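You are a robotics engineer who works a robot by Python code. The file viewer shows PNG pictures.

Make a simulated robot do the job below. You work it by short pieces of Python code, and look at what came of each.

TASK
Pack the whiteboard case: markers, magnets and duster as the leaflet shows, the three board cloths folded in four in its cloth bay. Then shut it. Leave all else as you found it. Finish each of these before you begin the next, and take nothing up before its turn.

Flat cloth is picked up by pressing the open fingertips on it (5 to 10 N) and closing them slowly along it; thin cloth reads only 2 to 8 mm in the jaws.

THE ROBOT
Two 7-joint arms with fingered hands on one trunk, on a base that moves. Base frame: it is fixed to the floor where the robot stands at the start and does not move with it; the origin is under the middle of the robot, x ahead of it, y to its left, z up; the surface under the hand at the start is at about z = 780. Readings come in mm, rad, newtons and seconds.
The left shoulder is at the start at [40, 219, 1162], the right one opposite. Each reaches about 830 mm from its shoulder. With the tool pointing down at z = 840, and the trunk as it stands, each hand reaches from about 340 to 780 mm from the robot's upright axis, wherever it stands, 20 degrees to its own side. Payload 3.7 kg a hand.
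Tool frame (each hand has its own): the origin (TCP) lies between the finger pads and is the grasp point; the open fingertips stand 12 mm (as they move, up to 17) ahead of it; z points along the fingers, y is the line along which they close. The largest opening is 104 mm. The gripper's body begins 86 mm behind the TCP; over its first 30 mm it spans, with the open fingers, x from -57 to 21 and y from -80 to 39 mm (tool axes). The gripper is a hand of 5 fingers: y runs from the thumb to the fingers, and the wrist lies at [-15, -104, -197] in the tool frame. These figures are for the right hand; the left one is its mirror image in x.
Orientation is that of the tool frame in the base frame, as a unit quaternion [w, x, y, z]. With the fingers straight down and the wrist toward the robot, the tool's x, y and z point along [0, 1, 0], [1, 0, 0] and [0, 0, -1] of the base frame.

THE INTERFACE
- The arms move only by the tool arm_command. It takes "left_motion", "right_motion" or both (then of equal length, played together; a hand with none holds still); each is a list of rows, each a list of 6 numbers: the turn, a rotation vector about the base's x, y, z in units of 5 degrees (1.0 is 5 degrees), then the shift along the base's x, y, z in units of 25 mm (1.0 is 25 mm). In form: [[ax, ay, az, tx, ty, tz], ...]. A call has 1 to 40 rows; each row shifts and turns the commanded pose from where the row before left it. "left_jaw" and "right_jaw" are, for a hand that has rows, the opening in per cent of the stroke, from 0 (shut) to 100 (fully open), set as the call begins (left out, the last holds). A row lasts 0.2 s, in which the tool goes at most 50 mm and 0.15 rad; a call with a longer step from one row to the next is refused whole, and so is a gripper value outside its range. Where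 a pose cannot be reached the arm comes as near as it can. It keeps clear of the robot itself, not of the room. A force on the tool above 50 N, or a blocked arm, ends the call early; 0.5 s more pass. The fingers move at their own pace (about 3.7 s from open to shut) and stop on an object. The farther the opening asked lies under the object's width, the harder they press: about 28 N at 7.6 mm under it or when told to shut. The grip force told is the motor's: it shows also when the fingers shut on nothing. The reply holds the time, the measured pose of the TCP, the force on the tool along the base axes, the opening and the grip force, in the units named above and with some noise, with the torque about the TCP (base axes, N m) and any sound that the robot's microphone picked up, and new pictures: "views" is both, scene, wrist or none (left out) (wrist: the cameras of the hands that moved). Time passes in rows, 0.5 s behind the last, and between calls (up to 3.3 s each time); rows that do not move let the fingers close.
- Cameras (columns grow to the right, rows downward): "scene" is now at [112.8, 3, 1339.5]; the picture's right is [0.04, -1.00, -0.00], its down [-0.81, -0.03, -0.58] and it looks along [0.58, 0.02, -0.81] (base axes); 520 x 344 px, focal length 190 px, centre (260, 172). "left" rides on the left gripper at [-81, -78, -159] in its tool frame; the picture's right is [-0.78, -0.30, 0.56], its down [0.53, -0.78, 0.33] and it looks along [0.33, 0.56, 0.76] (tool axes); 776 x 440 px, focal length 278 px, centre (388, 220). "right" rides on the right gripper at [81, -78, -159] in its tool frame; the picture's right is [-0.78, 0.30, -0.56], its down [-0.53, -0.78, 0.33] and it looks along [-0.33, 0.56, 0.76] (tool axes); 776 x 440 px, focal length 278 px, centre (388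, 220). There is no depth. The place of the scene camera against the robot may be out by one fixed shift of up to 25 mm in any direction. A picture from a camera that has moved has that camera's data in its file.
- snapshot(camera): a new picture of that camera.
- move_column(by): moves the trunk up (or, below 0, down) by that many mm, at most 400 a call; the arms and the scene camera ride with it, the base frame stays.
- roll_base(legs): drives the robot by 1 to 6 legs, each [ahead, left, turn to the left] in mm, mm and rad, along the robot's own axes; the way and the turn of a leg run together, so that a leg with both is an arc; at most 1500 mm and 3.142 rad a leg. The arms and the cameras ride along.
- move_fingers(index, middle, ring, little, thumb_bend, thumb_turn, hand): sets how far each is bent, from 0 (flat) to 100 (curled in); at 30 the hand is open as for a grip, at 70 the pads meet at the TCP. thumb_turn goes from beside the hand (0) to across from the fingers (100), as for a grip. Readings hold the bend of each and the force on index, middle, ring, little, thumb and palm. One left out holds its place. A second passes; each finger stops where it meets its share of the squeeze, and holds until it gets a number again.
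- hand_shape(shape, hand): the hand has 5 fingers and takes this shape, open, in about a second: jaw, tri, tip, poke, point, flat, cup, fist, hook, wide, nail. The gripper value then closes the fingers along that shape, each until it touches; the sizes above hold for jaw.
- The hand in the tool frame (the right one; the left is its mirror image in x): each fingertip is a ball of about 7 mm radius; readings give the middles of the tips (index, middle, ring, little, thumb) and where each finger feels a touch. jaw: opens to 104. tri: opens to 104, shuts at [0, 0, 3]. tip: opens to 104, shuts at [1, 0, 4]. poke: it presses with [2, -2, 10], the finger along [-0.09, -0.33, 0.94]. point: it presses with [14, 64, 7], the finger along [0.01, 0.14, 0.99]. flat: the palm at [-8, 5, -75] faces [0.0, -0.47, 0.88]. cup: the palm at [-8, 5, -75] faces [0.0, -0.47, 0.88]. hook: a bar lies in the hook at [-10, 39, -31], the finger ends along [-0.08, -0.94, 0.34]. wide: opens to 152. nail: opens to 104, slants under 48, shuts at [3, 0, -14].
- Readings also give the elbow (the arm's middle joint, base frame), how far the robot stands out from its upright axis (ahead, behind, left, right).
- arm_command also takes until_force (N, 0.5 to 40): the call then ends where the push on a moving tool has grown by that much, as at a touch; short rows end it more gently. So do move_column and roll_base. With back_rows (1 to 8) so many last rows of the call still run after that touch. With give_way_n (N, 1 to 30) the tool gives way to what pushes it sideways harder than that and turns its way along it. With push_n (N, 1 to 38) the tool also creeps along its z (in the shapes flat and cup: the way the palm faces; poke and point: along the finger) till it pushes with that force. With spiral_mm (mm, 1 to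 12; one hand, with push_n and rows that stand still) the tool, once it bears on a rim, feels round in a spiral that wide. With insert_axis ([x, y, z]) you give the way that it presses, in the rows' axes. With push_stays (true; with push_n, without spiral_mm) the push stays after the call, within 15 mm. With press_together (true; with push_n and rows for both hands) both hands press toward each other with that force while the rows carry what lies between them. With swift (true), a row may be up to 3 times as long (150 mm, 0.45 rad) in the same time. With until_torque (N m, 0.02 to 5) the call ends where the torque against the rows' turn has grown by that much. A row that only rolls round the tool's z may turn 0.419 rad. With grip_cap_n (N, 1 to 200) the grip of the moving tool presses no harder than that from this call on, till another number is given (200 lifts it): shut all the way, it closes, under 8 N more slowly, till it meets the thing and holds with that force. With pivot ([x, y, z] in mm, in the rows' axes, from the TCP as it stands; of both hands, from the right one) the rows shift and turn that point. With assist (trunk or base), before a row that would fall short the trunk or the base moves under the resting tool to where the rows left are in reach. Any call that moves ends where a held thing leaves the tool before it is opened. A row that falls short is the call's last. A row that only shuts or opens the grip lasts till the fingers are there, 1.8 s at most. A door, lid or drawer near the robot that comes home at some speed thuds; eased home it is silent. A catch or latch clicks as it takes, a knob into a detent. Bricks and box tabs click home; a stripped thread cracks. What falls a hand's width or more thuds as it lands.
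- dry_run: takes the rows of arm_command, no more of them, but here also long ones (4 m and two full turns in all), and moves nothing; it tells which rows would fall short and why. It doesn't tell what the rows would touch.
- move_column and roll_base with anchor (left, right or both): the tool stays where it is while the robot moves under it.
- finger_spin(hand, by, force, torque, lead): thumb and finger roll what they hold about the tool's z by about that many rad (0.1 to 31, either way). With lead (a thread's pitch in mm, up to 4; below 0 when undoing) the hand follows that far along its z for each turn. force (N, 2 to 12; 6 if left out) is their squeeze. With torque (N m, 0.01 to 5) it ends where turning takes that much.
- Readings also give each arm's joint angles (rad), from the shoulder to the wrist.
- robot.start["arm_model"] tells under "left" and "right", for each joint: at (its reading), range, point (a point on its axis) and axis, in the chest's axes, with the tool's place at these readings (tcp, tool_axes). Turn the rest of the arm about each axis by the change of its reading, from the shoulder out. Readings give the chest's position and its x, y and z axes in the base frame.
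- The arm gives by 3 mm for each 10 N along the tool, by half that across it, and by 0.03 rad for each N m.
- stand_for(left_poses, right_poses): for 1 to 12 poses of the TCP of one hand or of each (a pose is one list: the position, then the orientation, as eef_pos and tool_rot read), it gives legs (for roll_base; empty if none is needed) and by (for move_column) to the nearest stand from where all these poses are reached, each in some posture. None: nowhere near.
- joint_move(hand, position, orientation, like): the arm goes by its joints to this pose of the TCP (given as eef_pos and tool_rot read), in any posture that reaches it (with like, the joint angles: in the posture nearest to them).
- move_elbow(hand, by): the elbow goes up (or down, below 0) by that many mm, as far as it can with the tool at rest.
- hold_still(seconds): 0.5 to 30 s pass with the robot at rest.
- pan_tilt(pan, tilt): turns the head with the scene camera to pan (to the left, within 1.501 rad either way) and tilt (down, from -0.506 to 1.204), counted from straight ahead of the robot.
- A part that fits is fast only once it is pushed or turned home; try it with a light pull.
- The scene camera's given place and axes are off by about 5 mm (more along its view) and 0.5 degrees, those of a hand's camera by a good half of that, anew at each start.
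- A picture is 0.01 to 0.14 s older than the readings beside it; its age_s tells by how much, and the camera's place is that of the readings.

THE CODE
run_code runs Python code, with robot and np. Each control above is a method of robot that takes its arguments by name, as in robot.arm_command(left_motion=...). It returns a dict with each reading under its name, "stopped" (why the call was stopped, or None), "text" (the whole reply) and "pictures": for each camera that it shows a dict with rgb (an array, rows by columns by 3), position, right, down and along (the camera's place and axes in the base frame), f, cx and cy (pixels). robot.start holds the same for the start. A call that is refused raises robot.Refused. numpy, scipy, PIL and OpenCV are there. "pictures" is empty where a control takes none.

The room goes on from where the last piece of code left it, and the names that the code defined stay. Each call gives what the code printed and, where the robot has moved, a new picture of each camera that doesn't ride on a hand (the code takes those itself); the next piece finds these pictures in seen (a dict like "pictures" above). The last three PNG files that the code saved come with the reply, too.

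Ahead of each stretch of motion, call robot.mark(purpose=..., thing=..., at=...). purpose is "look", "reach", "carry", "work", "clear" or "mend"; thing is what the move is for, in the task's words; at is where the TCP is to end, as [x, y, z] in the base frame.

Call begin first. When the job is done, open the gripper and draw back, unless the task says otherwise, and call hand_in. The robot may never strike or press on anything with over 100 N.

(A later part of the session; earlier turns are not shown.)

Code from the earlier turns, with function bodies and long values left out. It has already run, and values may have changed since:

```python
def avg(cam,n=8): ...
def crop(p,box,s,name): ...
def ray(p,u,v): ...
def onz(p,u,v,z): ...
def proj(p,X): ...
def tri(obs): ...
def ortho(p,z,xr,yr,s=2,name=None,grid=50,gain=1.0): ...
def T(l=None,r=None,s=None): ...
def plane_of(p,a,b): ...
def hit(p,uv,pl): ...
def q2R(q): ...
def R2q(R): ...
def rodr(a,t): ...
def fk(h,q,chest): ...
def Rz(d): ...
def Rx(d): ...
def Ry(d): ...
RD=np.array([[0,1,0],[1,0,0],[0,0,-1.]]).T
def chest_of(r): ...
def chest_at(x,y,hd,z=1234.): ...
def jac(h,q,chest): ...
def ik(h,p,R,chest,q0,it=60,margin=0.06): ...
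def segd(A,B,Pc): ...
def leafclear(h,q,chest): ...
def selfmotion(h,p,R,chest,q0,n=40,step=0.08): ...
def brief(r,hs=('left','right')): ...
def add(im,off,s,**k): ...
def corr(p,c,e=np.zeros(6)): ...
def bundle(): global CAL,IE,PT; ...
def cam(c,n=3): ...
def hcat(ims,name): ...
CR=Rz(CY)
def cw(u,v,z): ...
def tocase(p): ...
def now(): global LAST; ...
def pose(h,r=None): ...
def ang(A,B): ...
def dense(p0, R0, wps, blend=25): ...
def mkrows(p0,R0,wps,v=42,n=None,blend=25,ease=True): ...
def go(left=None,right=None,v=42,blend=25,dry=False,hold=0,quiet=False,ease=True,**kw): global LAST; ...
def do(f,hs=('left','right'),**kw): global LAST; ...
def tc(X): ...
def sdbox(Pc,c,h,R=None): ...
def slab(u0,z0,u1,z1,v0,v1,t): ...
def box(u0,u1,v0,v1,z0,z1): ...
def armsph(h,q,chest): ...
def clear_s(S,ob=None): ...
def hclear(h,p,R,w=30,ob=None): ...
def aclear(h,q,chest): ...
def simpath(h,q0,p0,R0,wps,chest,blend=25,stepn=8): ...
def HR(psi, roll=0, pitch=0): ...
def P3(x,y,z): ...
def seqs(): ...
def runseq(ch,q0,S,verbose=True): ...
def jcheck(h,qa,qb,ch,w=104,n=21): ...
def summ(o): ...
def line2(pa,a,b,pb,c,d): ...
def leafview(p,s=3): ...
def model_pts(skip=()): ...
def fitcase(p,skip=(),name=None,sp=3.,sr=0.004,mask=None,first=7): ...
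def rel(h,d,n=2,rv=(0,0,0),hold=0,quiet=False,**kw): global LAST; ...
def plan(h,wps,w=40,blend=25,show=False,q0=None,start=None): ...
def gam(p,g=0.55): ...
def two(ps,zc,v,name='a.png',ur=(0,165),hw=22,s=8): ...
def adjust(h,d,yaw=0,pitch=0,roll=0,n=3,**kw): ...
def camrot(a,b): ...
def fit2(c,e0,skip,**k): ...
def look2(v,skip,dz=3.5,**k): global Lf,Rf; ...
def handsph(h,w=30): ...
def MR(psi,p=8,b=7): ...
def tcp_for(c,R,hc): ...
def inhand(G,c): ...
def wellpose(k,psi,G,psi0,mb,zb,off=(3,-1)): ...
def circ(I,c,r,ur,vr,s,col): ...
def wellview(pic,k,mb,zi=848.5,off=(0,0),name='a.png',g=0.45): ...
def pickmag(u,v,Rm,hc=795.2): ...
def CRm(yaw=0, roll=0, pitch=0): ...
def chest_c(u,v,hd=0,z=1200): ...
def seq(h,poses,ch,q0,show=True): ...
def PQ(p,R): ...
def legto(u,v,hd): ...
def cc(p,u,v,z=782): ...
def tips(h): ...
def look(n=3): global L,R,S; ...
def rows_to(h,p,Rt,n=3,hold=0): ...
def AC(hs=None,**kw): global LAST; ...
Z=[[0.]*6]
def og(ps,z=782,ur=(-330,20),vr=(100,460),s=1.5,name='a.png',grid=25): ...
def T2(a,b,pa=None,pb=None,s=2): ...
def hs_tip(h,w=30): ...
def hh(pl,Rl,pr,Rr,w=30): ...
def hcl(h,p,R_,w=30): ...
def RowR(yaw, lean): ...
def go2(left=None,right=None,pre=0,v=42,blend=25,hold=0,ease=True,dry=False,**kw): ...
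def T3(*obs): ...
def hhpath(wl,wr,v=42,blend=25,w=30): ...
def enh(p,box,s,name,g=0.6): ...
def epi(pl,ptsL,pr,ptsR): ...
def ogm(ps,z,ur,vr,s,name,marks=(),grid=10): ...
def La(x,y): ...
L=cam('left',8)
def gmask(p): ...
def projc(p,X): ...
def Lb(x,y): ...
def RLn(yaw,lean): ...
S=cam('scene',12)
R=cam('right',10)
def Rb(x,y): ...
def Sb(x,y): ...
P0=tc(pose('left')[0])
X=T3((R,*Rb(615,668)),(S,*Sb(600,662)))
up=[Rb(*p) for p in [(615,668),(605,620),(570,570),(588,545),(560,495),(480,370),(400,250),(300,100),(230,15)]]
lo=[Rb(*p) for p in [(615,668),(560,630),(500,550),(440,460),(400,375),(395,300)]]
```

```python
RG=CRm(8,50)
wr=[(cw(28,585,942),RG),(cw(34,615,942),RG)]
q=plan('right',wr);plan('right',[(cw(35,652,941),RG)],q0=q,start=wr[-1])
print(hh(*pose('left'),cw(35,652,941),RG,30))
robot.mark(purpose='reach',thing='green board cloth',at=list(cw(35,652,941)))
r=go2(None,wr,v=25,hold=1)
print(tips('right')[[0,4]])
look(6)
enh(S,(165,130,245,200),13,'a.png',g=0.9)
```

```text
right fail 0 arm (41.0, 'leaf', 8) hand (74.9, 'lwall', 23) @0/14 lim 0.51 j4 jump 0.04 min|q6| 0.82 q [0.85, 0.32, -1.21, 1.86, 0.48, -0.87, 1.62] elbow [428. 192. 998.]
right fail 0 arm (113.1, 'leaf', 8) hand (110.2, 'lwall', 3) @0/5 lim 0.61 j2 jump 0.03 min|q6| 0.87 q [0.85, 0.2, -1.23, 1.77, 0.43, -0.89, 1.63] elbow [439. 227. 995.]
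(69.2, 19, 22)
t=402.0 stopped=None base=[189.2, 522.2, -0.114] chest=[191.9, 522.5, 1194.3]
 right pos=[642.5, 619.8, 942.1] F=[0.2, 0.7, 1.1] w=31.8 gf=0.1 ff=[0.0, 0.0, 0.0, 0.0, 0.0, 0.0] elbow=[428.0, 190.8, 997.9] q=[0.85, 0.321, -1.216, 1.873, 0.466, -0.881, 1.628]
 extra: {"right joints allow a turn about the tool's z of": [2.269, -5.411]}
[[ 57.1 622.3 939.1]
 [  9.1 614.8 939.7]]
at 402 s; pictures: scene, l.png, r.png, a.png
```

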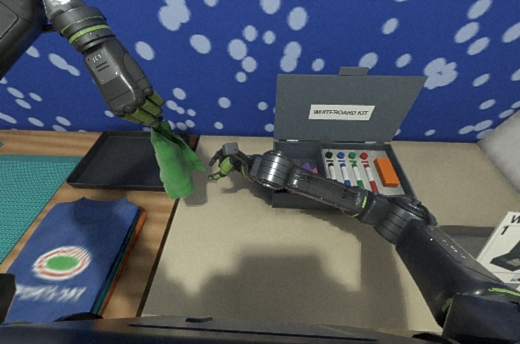

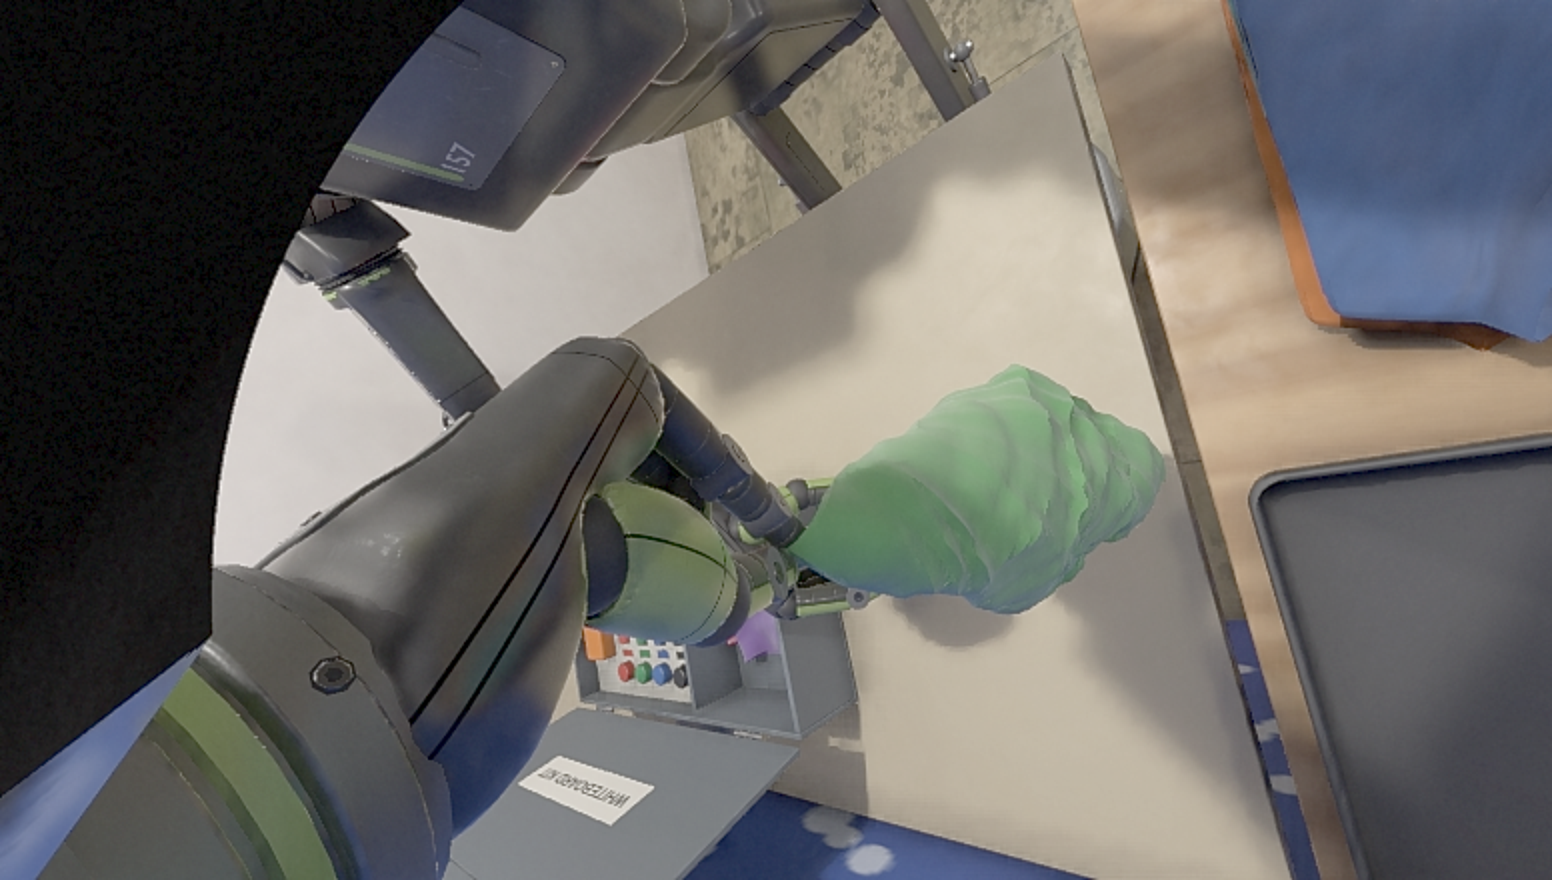

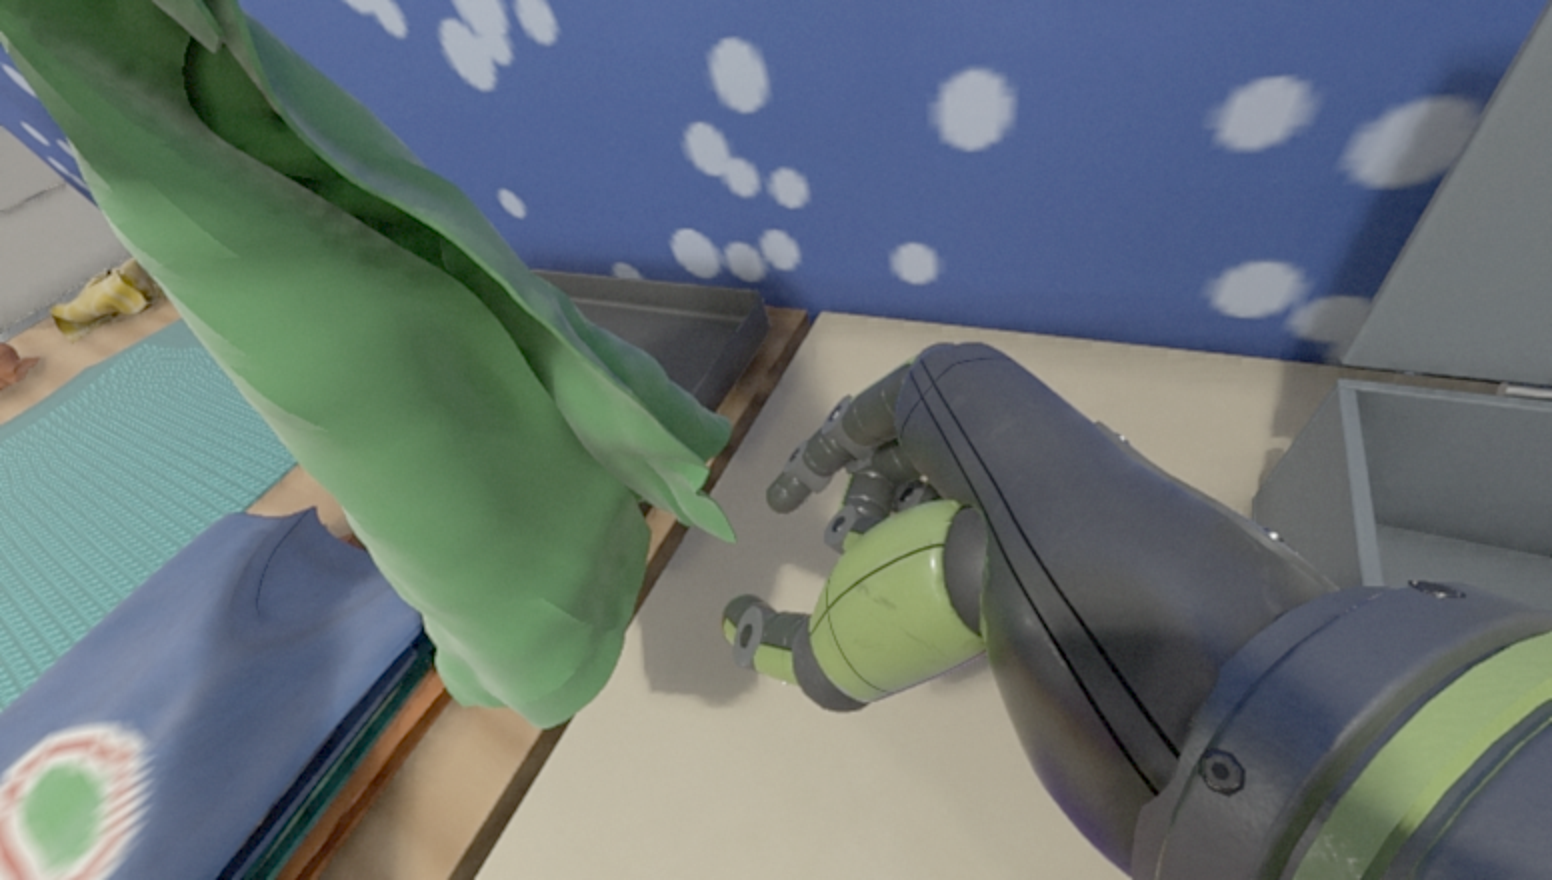

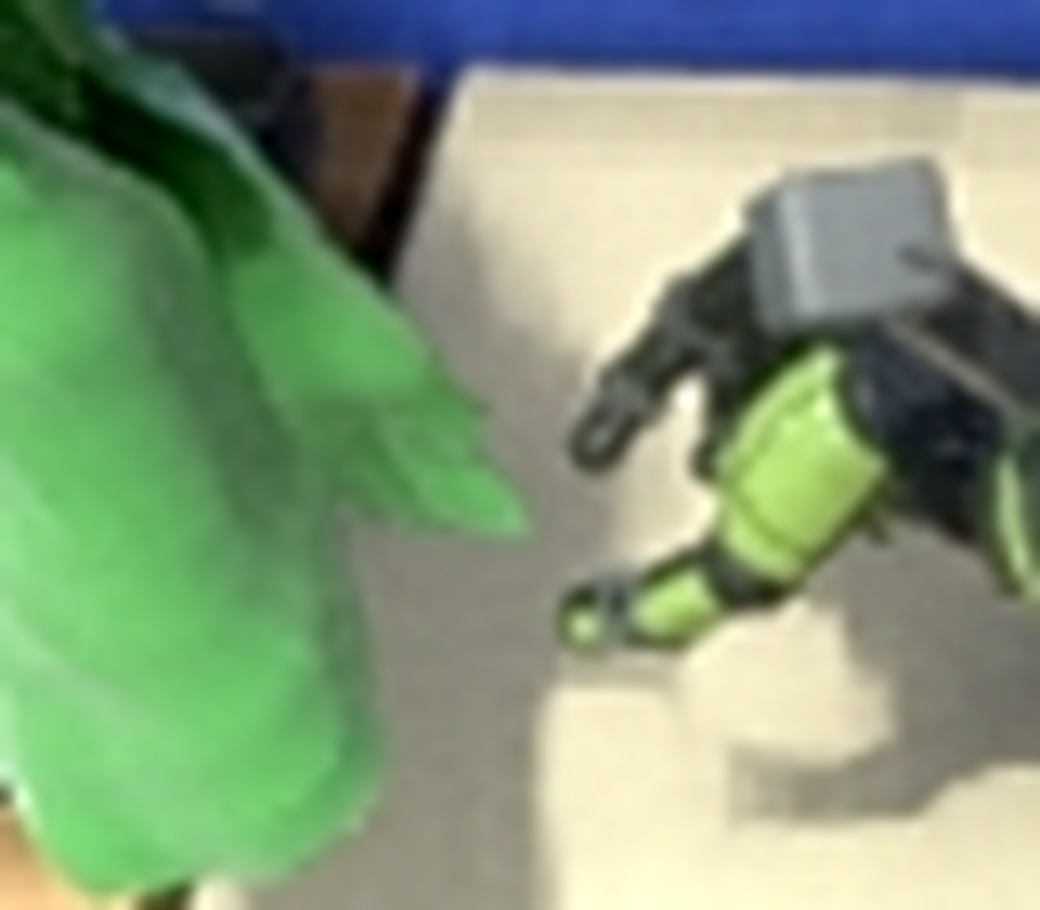

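```python
def Sb(x,y): return (165+x/13-0.5,130+y/13-0.5)
tp=tips('right')[[0,4]]
pr=np.array([projc(S,cw(*t)) for t in tp]);ob=np.array([Sb(600,442),Sb(587,620)]);d=(pr-ob).mean(0);print(pr,ob,d)
print([projc(R,cw(*t)) for t in tp],(785/2,495/2),(745/2,618/2))
for nm,r_,s_ in [('tip',(735,541),(528,532)),('notch',(708,470),(487,412)),('edge',(715,503),(505,480))]:
    print(nm,T3((R,r_[0]/2-.5,r_[1]/2-.5),(S,*(np.array(Sb(*s_))+d))))
enh(R,(290,190,400,300),9,'c.png',g=0.9)
```

```text
[[211.6 163. ]
 [211.  176.1]] [[210.7 163.5]
 [209.7 177.2]] [ 1.1 -0.8]
[(np.float64(394.2132549614471), np.float64(245.8057929925892)), (np.float64(374.1566461056801), np.float64(307.45818794207014))] (392.5, 247.5) (372.5, 309.0)
tip (array([ 32.8, 633.7, 937.9]), [0.0, 0.0])
notch (array([ 39.3, 635.8, 972.4]), [0.1, 0.1])
edge (array([ 35.2, 636.1, 955.9]), [1.6, 1.6])
at 402 s; pictures: c.png
```

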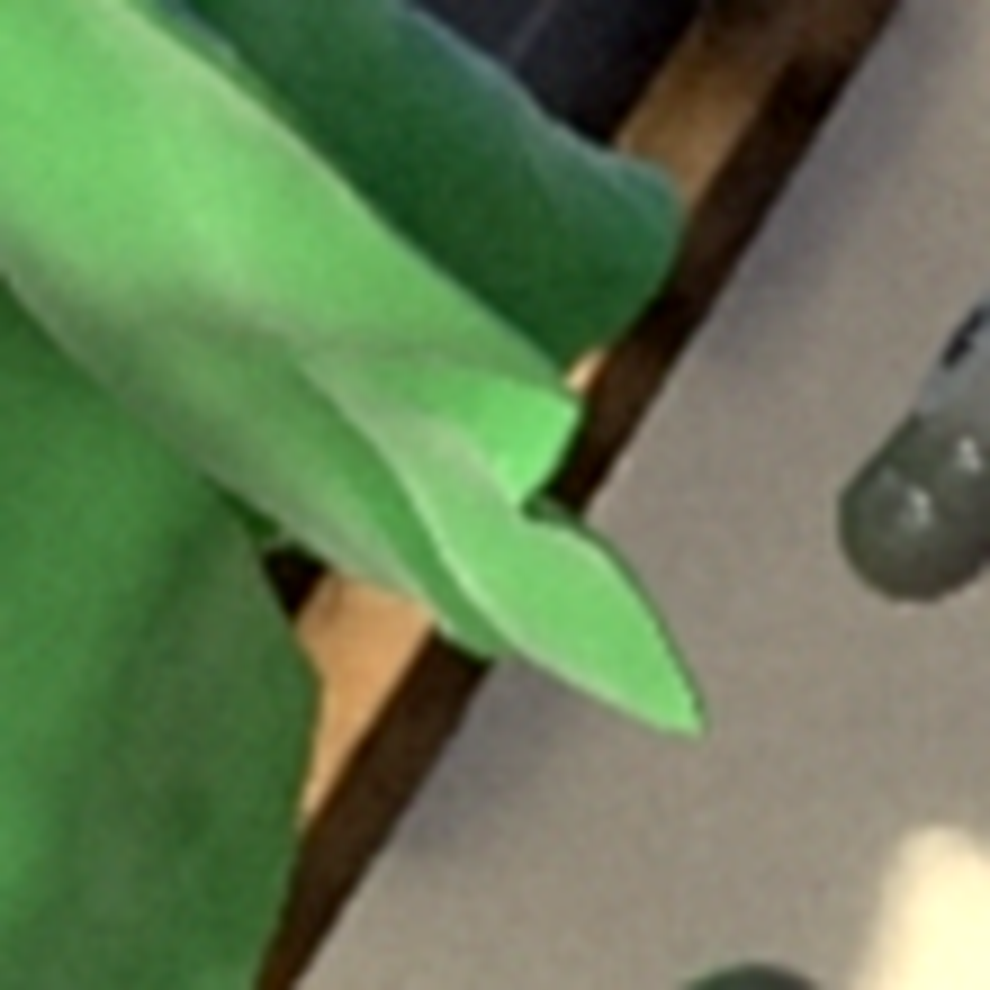

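```python
r=go2(None,[(cw(35,648,948),RG)],v=12,hold=0)
print(tips('right')[[0,4]])
look(4)
enh(R,(300,190,440,340),7,'c.png',g=0.9);enh(S,(165,130,245,200),13,'a.png',g=0.9)
```

```text
t=403.5 stopped=None base=[189.2, 522.2, -0.114] chest=[192.0, 522.6, 1193.9]
 right pos=[647.5, 651.5, 947.7] F=[0.3, 0.5, 0.8] w=31.8 gf=0.0 ff=[0.0, 0.0, 0.0, 0.0, 0.0, 0.0] elbow=[442.0, 220.0, 1000.0] q=[0.88, 0.223, -1.236, 1.805, 0.438, -0.908, 1.658]
 extra: {"right joints allow a turn about the tool's z of": [1.92, -5.411]}
[[ 58.5 654.4 944.7]
 [ 10.5 646.9 945.3]]
at 403 s; pictures: scene, r.png, c.png, a.png
```

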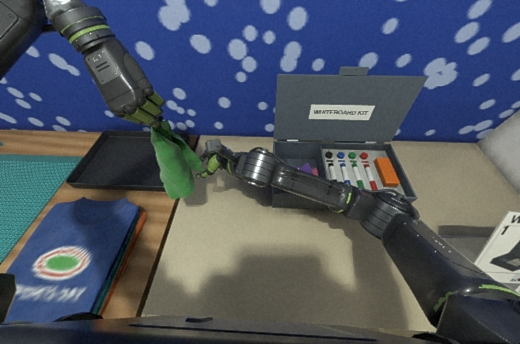

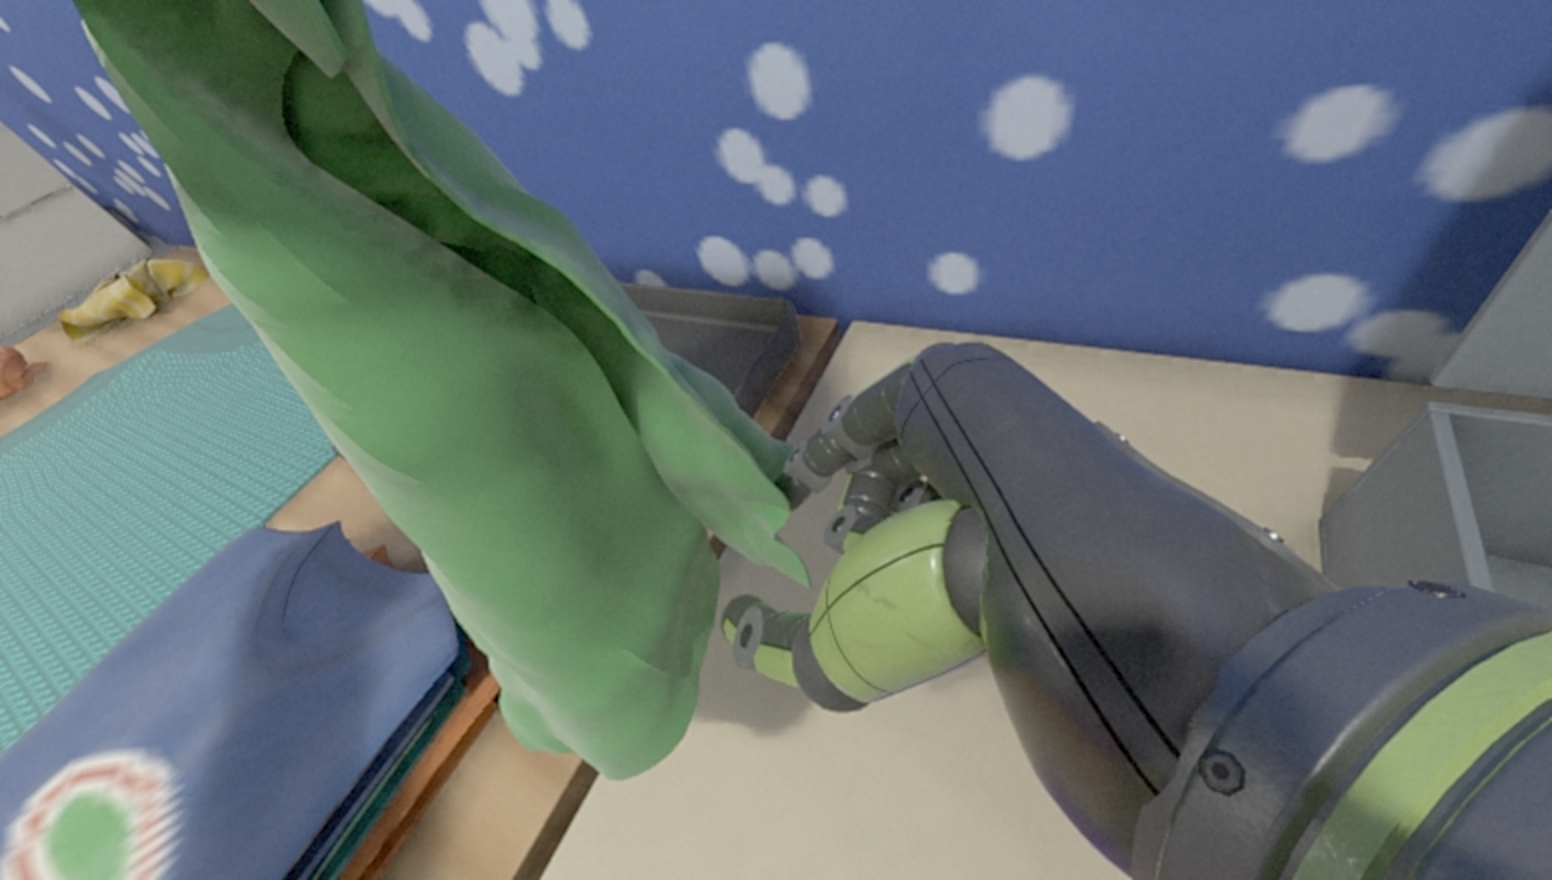

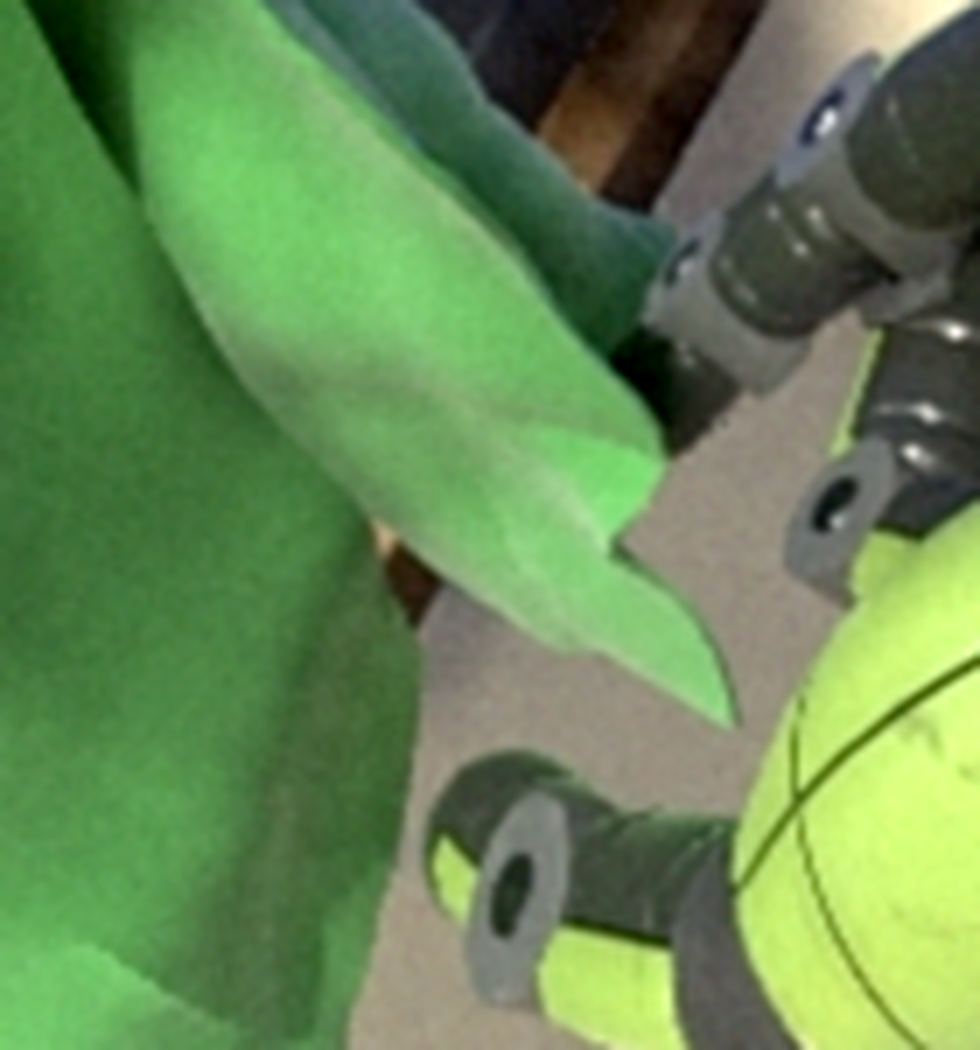

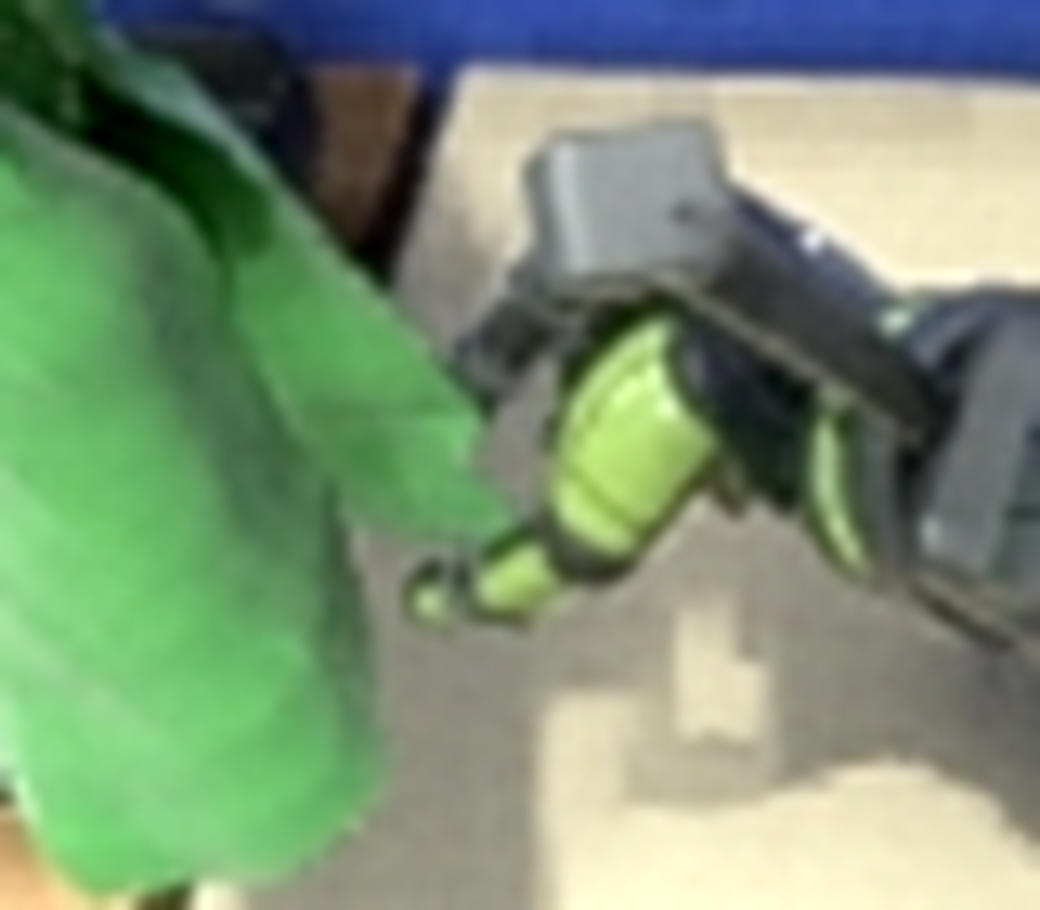

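```python
r=AC(right_motion=rows_to('right',cw(35,648,953),RG,1,4),right_jaw=1,grip_cap_n=10)
print(tips('right')[[0,4]],tips('left')[[0,4]])
look(4)
enh(R,(300,190,440,340),7,'c.png',g=0.9)
```

```text
t=404.9 stopped=None base=[189.2, 522.2, -0.114] chest=[192.0, 522.6, 1193.9]
 right pos=[647.3, 651.5, 953.0] F=[0.2, 0.6, 1.0] w=0.0 gf=2.2 ff=[0.1, 0.0, 0.0, 0.1, 0.0, 0.0] elbow=[444.1, 220.0, 1001.1] q=[0.887, 0.222, -1.23, 1.812, 0.447, -0.918, 1.658]
 extra: {'left_mean force': [-0.05, 0.29, -0.37], 'right_mean force': [0.22, 0.65, 0.8], "right joints allow a turn about the tool's z of": [2.094, -5.411]}
[[ 38.  652.5 951.9]
 [ 24.5 649.3 950.2]] [[  13.3  690.4 1125.2]
 [  23.4  687.1 1131.6]]
at 406 s; pictures: scene, l.png, r.png, c.png
```

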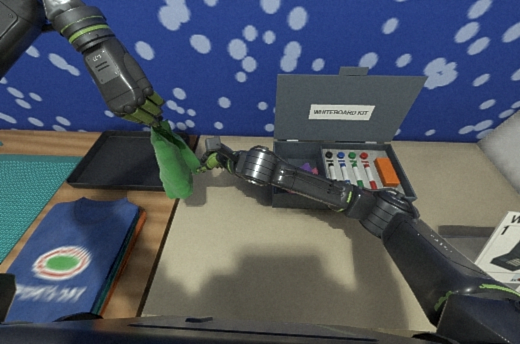

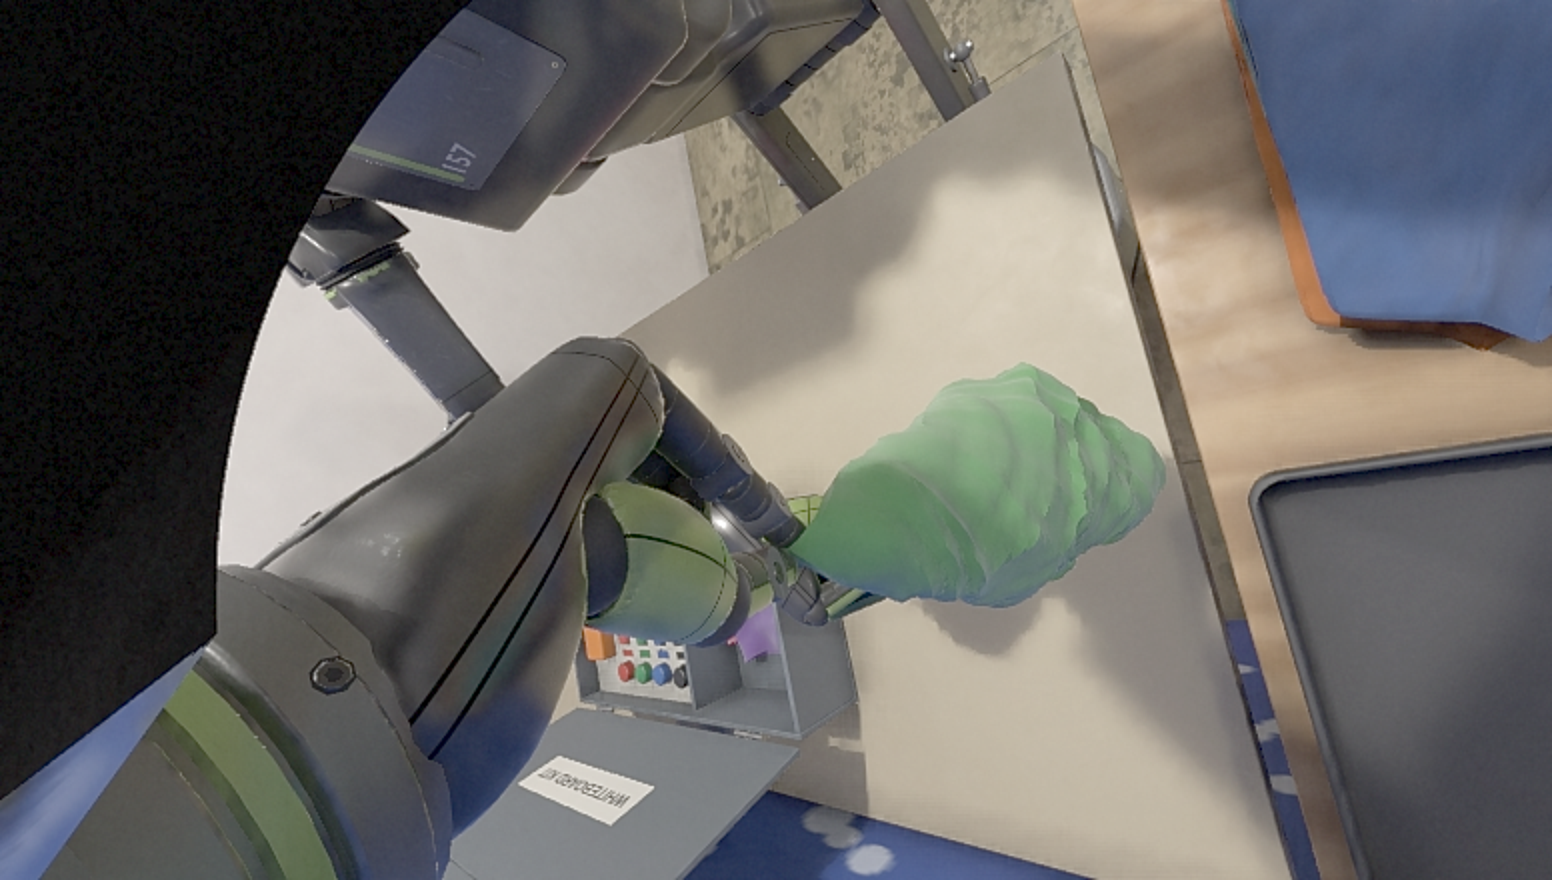

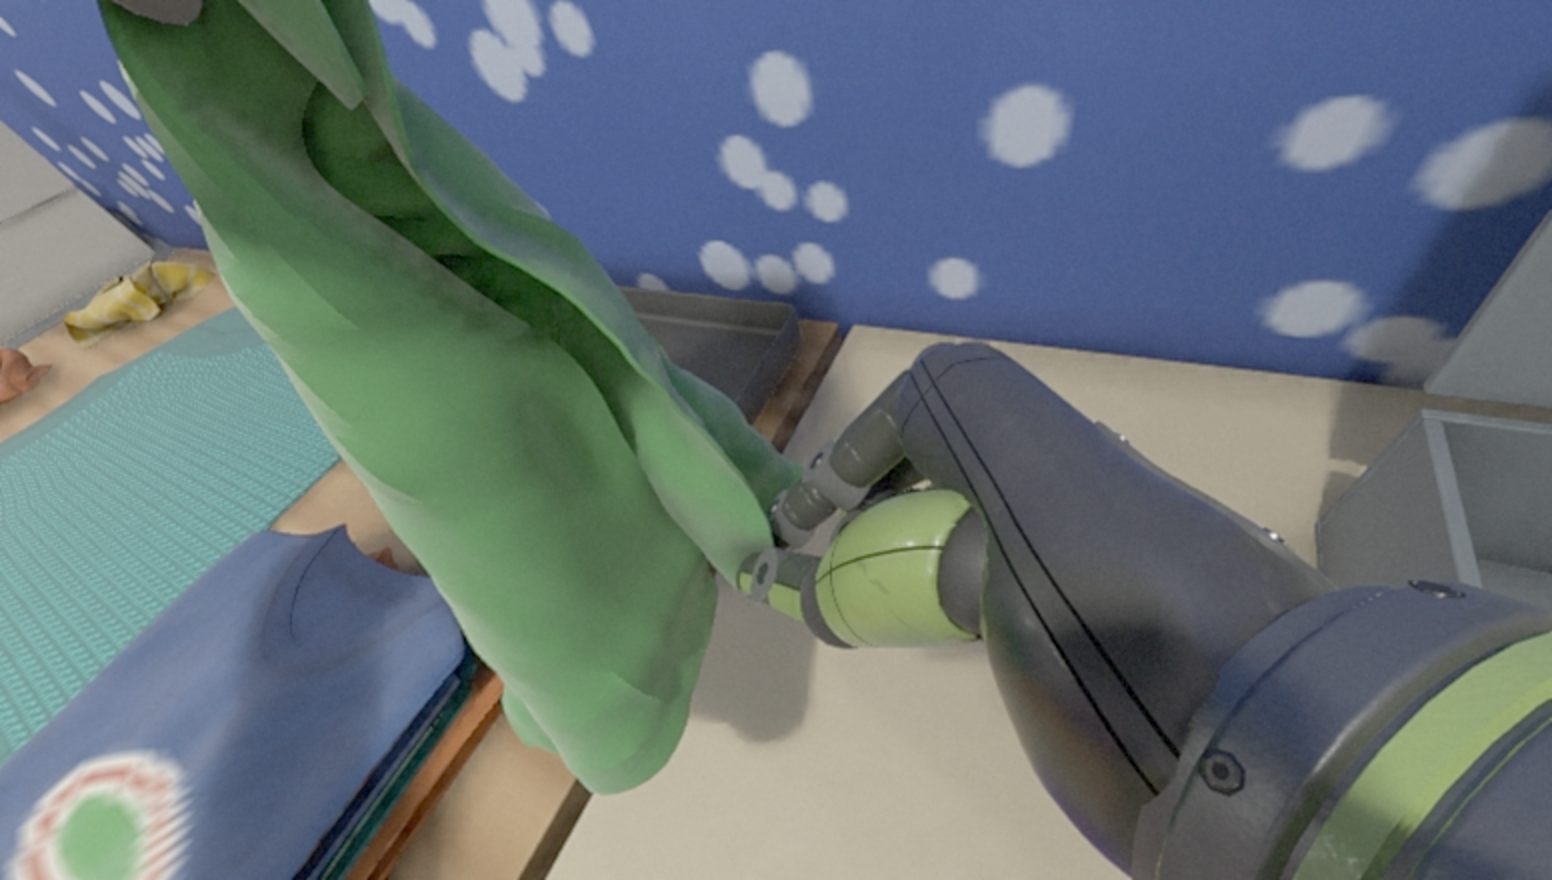

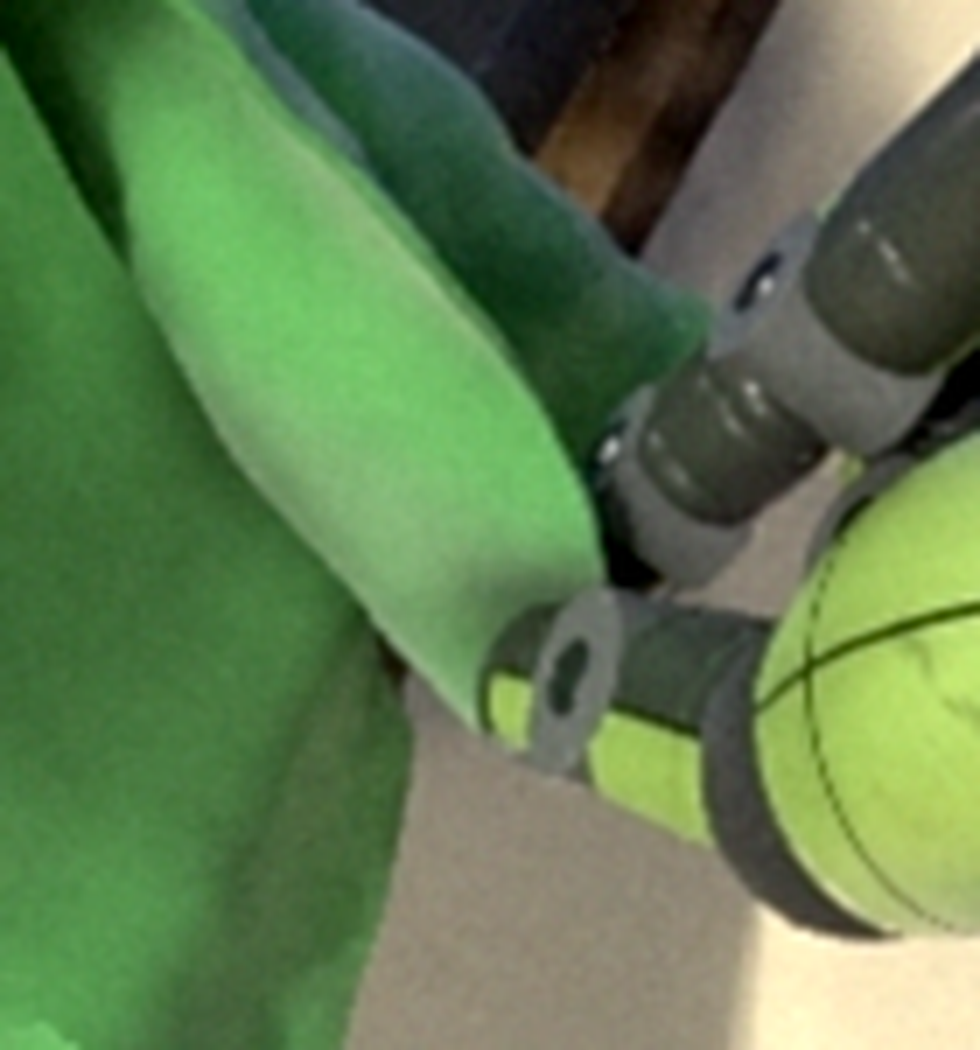

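```python
RL5=RLn(-165,25)
wl=[(cw(16,692,1122),RLn(-161,23)),(cw(18,697,1100),RLn(-163,24)),(cw(20,705,1070),RL5)]
wr=[(cw(30,590,980),CRm(8,42)),(cw(24,540,1025),CRm(8,28)),(cw(20,528,1070),CRm(8,15))]
plan('left',wl);plan('right',wr);print(hhpath(wl,wr,v=20))
n=14
ml=mkrows(*pose('left'),wl,n=n,blend=25);mr=mkrows(*pose('right'),wr,n=n,blend=25)
pl=pose('left')[0]+np.cumsum(np.array(ml)[:,3:]*25,0);pr=pose('right')[0]+np.cumsum(np.array(mr)[:,3:]*25,0)
print(np.linalg.norm(pl-pr,axis=1).round())
```

```text
left fail 0 arm (229.3, 'wallB', 17) hand (268.9, 'wallB', 0) @0/8 lim 0.13 j6 jump 0.03 min|q6| 1.79 q [1.54, 0.98, -1.23, 1.73, 2.06, -1.79, -2.07] elbow [ 474.  966. 1193.]
right fail 0 arm (102.7, 'leaf', 8) hand (138.8, 'lwall', 3) @1/23 lim 0.36 j6 jump 0.04 min|q6| 0.91 q [1.41, 0.29, -1.19, 2.02, 0.93, -1.65, 1.5] elbow [ 500.  192. 1152.]
[70.2, 76.9, 85.1, 90.0, 93.1, 97.0, 102.7, 108.0, 112.0, 115.1, 119.2, 121.6, 122.8]
[179. 173. 170. 167. 166. 165. 166. 168. 170. 171. 171. 173. 176. 177.]
at 406 s; pictures: none, as the robot has not moved
```

```python
robot.mark(purpose='work',thing='green board cloth',at=list(cw(20,528,1070)))
r=AC(left_motion=ml+Z*2,right_motion=mr+Z*2)
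print(tips('right')[[0,4]],tips('left')[[0,4]])
look(4)
enh(S,(140,100,270,230),8,'a.png',g=0.9)
```

```text
t=409.1 stopped=None base=[189.1, 522.2, -0.114] chest=[192.1, 522.5, 1194.8]
 left pos=[638.4, 710.6, 1070.0] F=[-0.1, -0.3, -0.2] w=0.0 gf=10.3 ff=[0.0, 0.0, 0.0, 0.1, 0.0, 0.1] elbow=[470.8, 965.9, 1196.2] q=[1.539, 0.991, -1.234, 1.74, 2.065, -1.778, -2.065]
 right pos=[618.6, 535.4, 1070.2] F=[0.0, 0.4, 0.1] w=0.0 gf=9.8 ff=[0.1, 0.0, 0.0, 0.0, 0.1, 0.1] elbow=[500.9, 195.0, 1150.2] q=[1.398, 0.279, -1.176, 2.023, 0.923, -1.672, 1.497]
 extra: {'left_mean force': [-0.1, -0.21, -0.22], 'right_mean force': [-0.02, 0.44, 0.22], "left joints allow a turn about the tool's z of": [1.396, -2.094], "right joints allow a turn about the tool's z of": [2.269, -4.014]}
[[  22.8  532.5 1066.7]
 [  11.   528.4 1065.9]] [[  18.   705.1 1064.8]
 [  27.4  701.3 1071.8]]
at 412 s; pictures: scene, l.png, r.png, a.png
```

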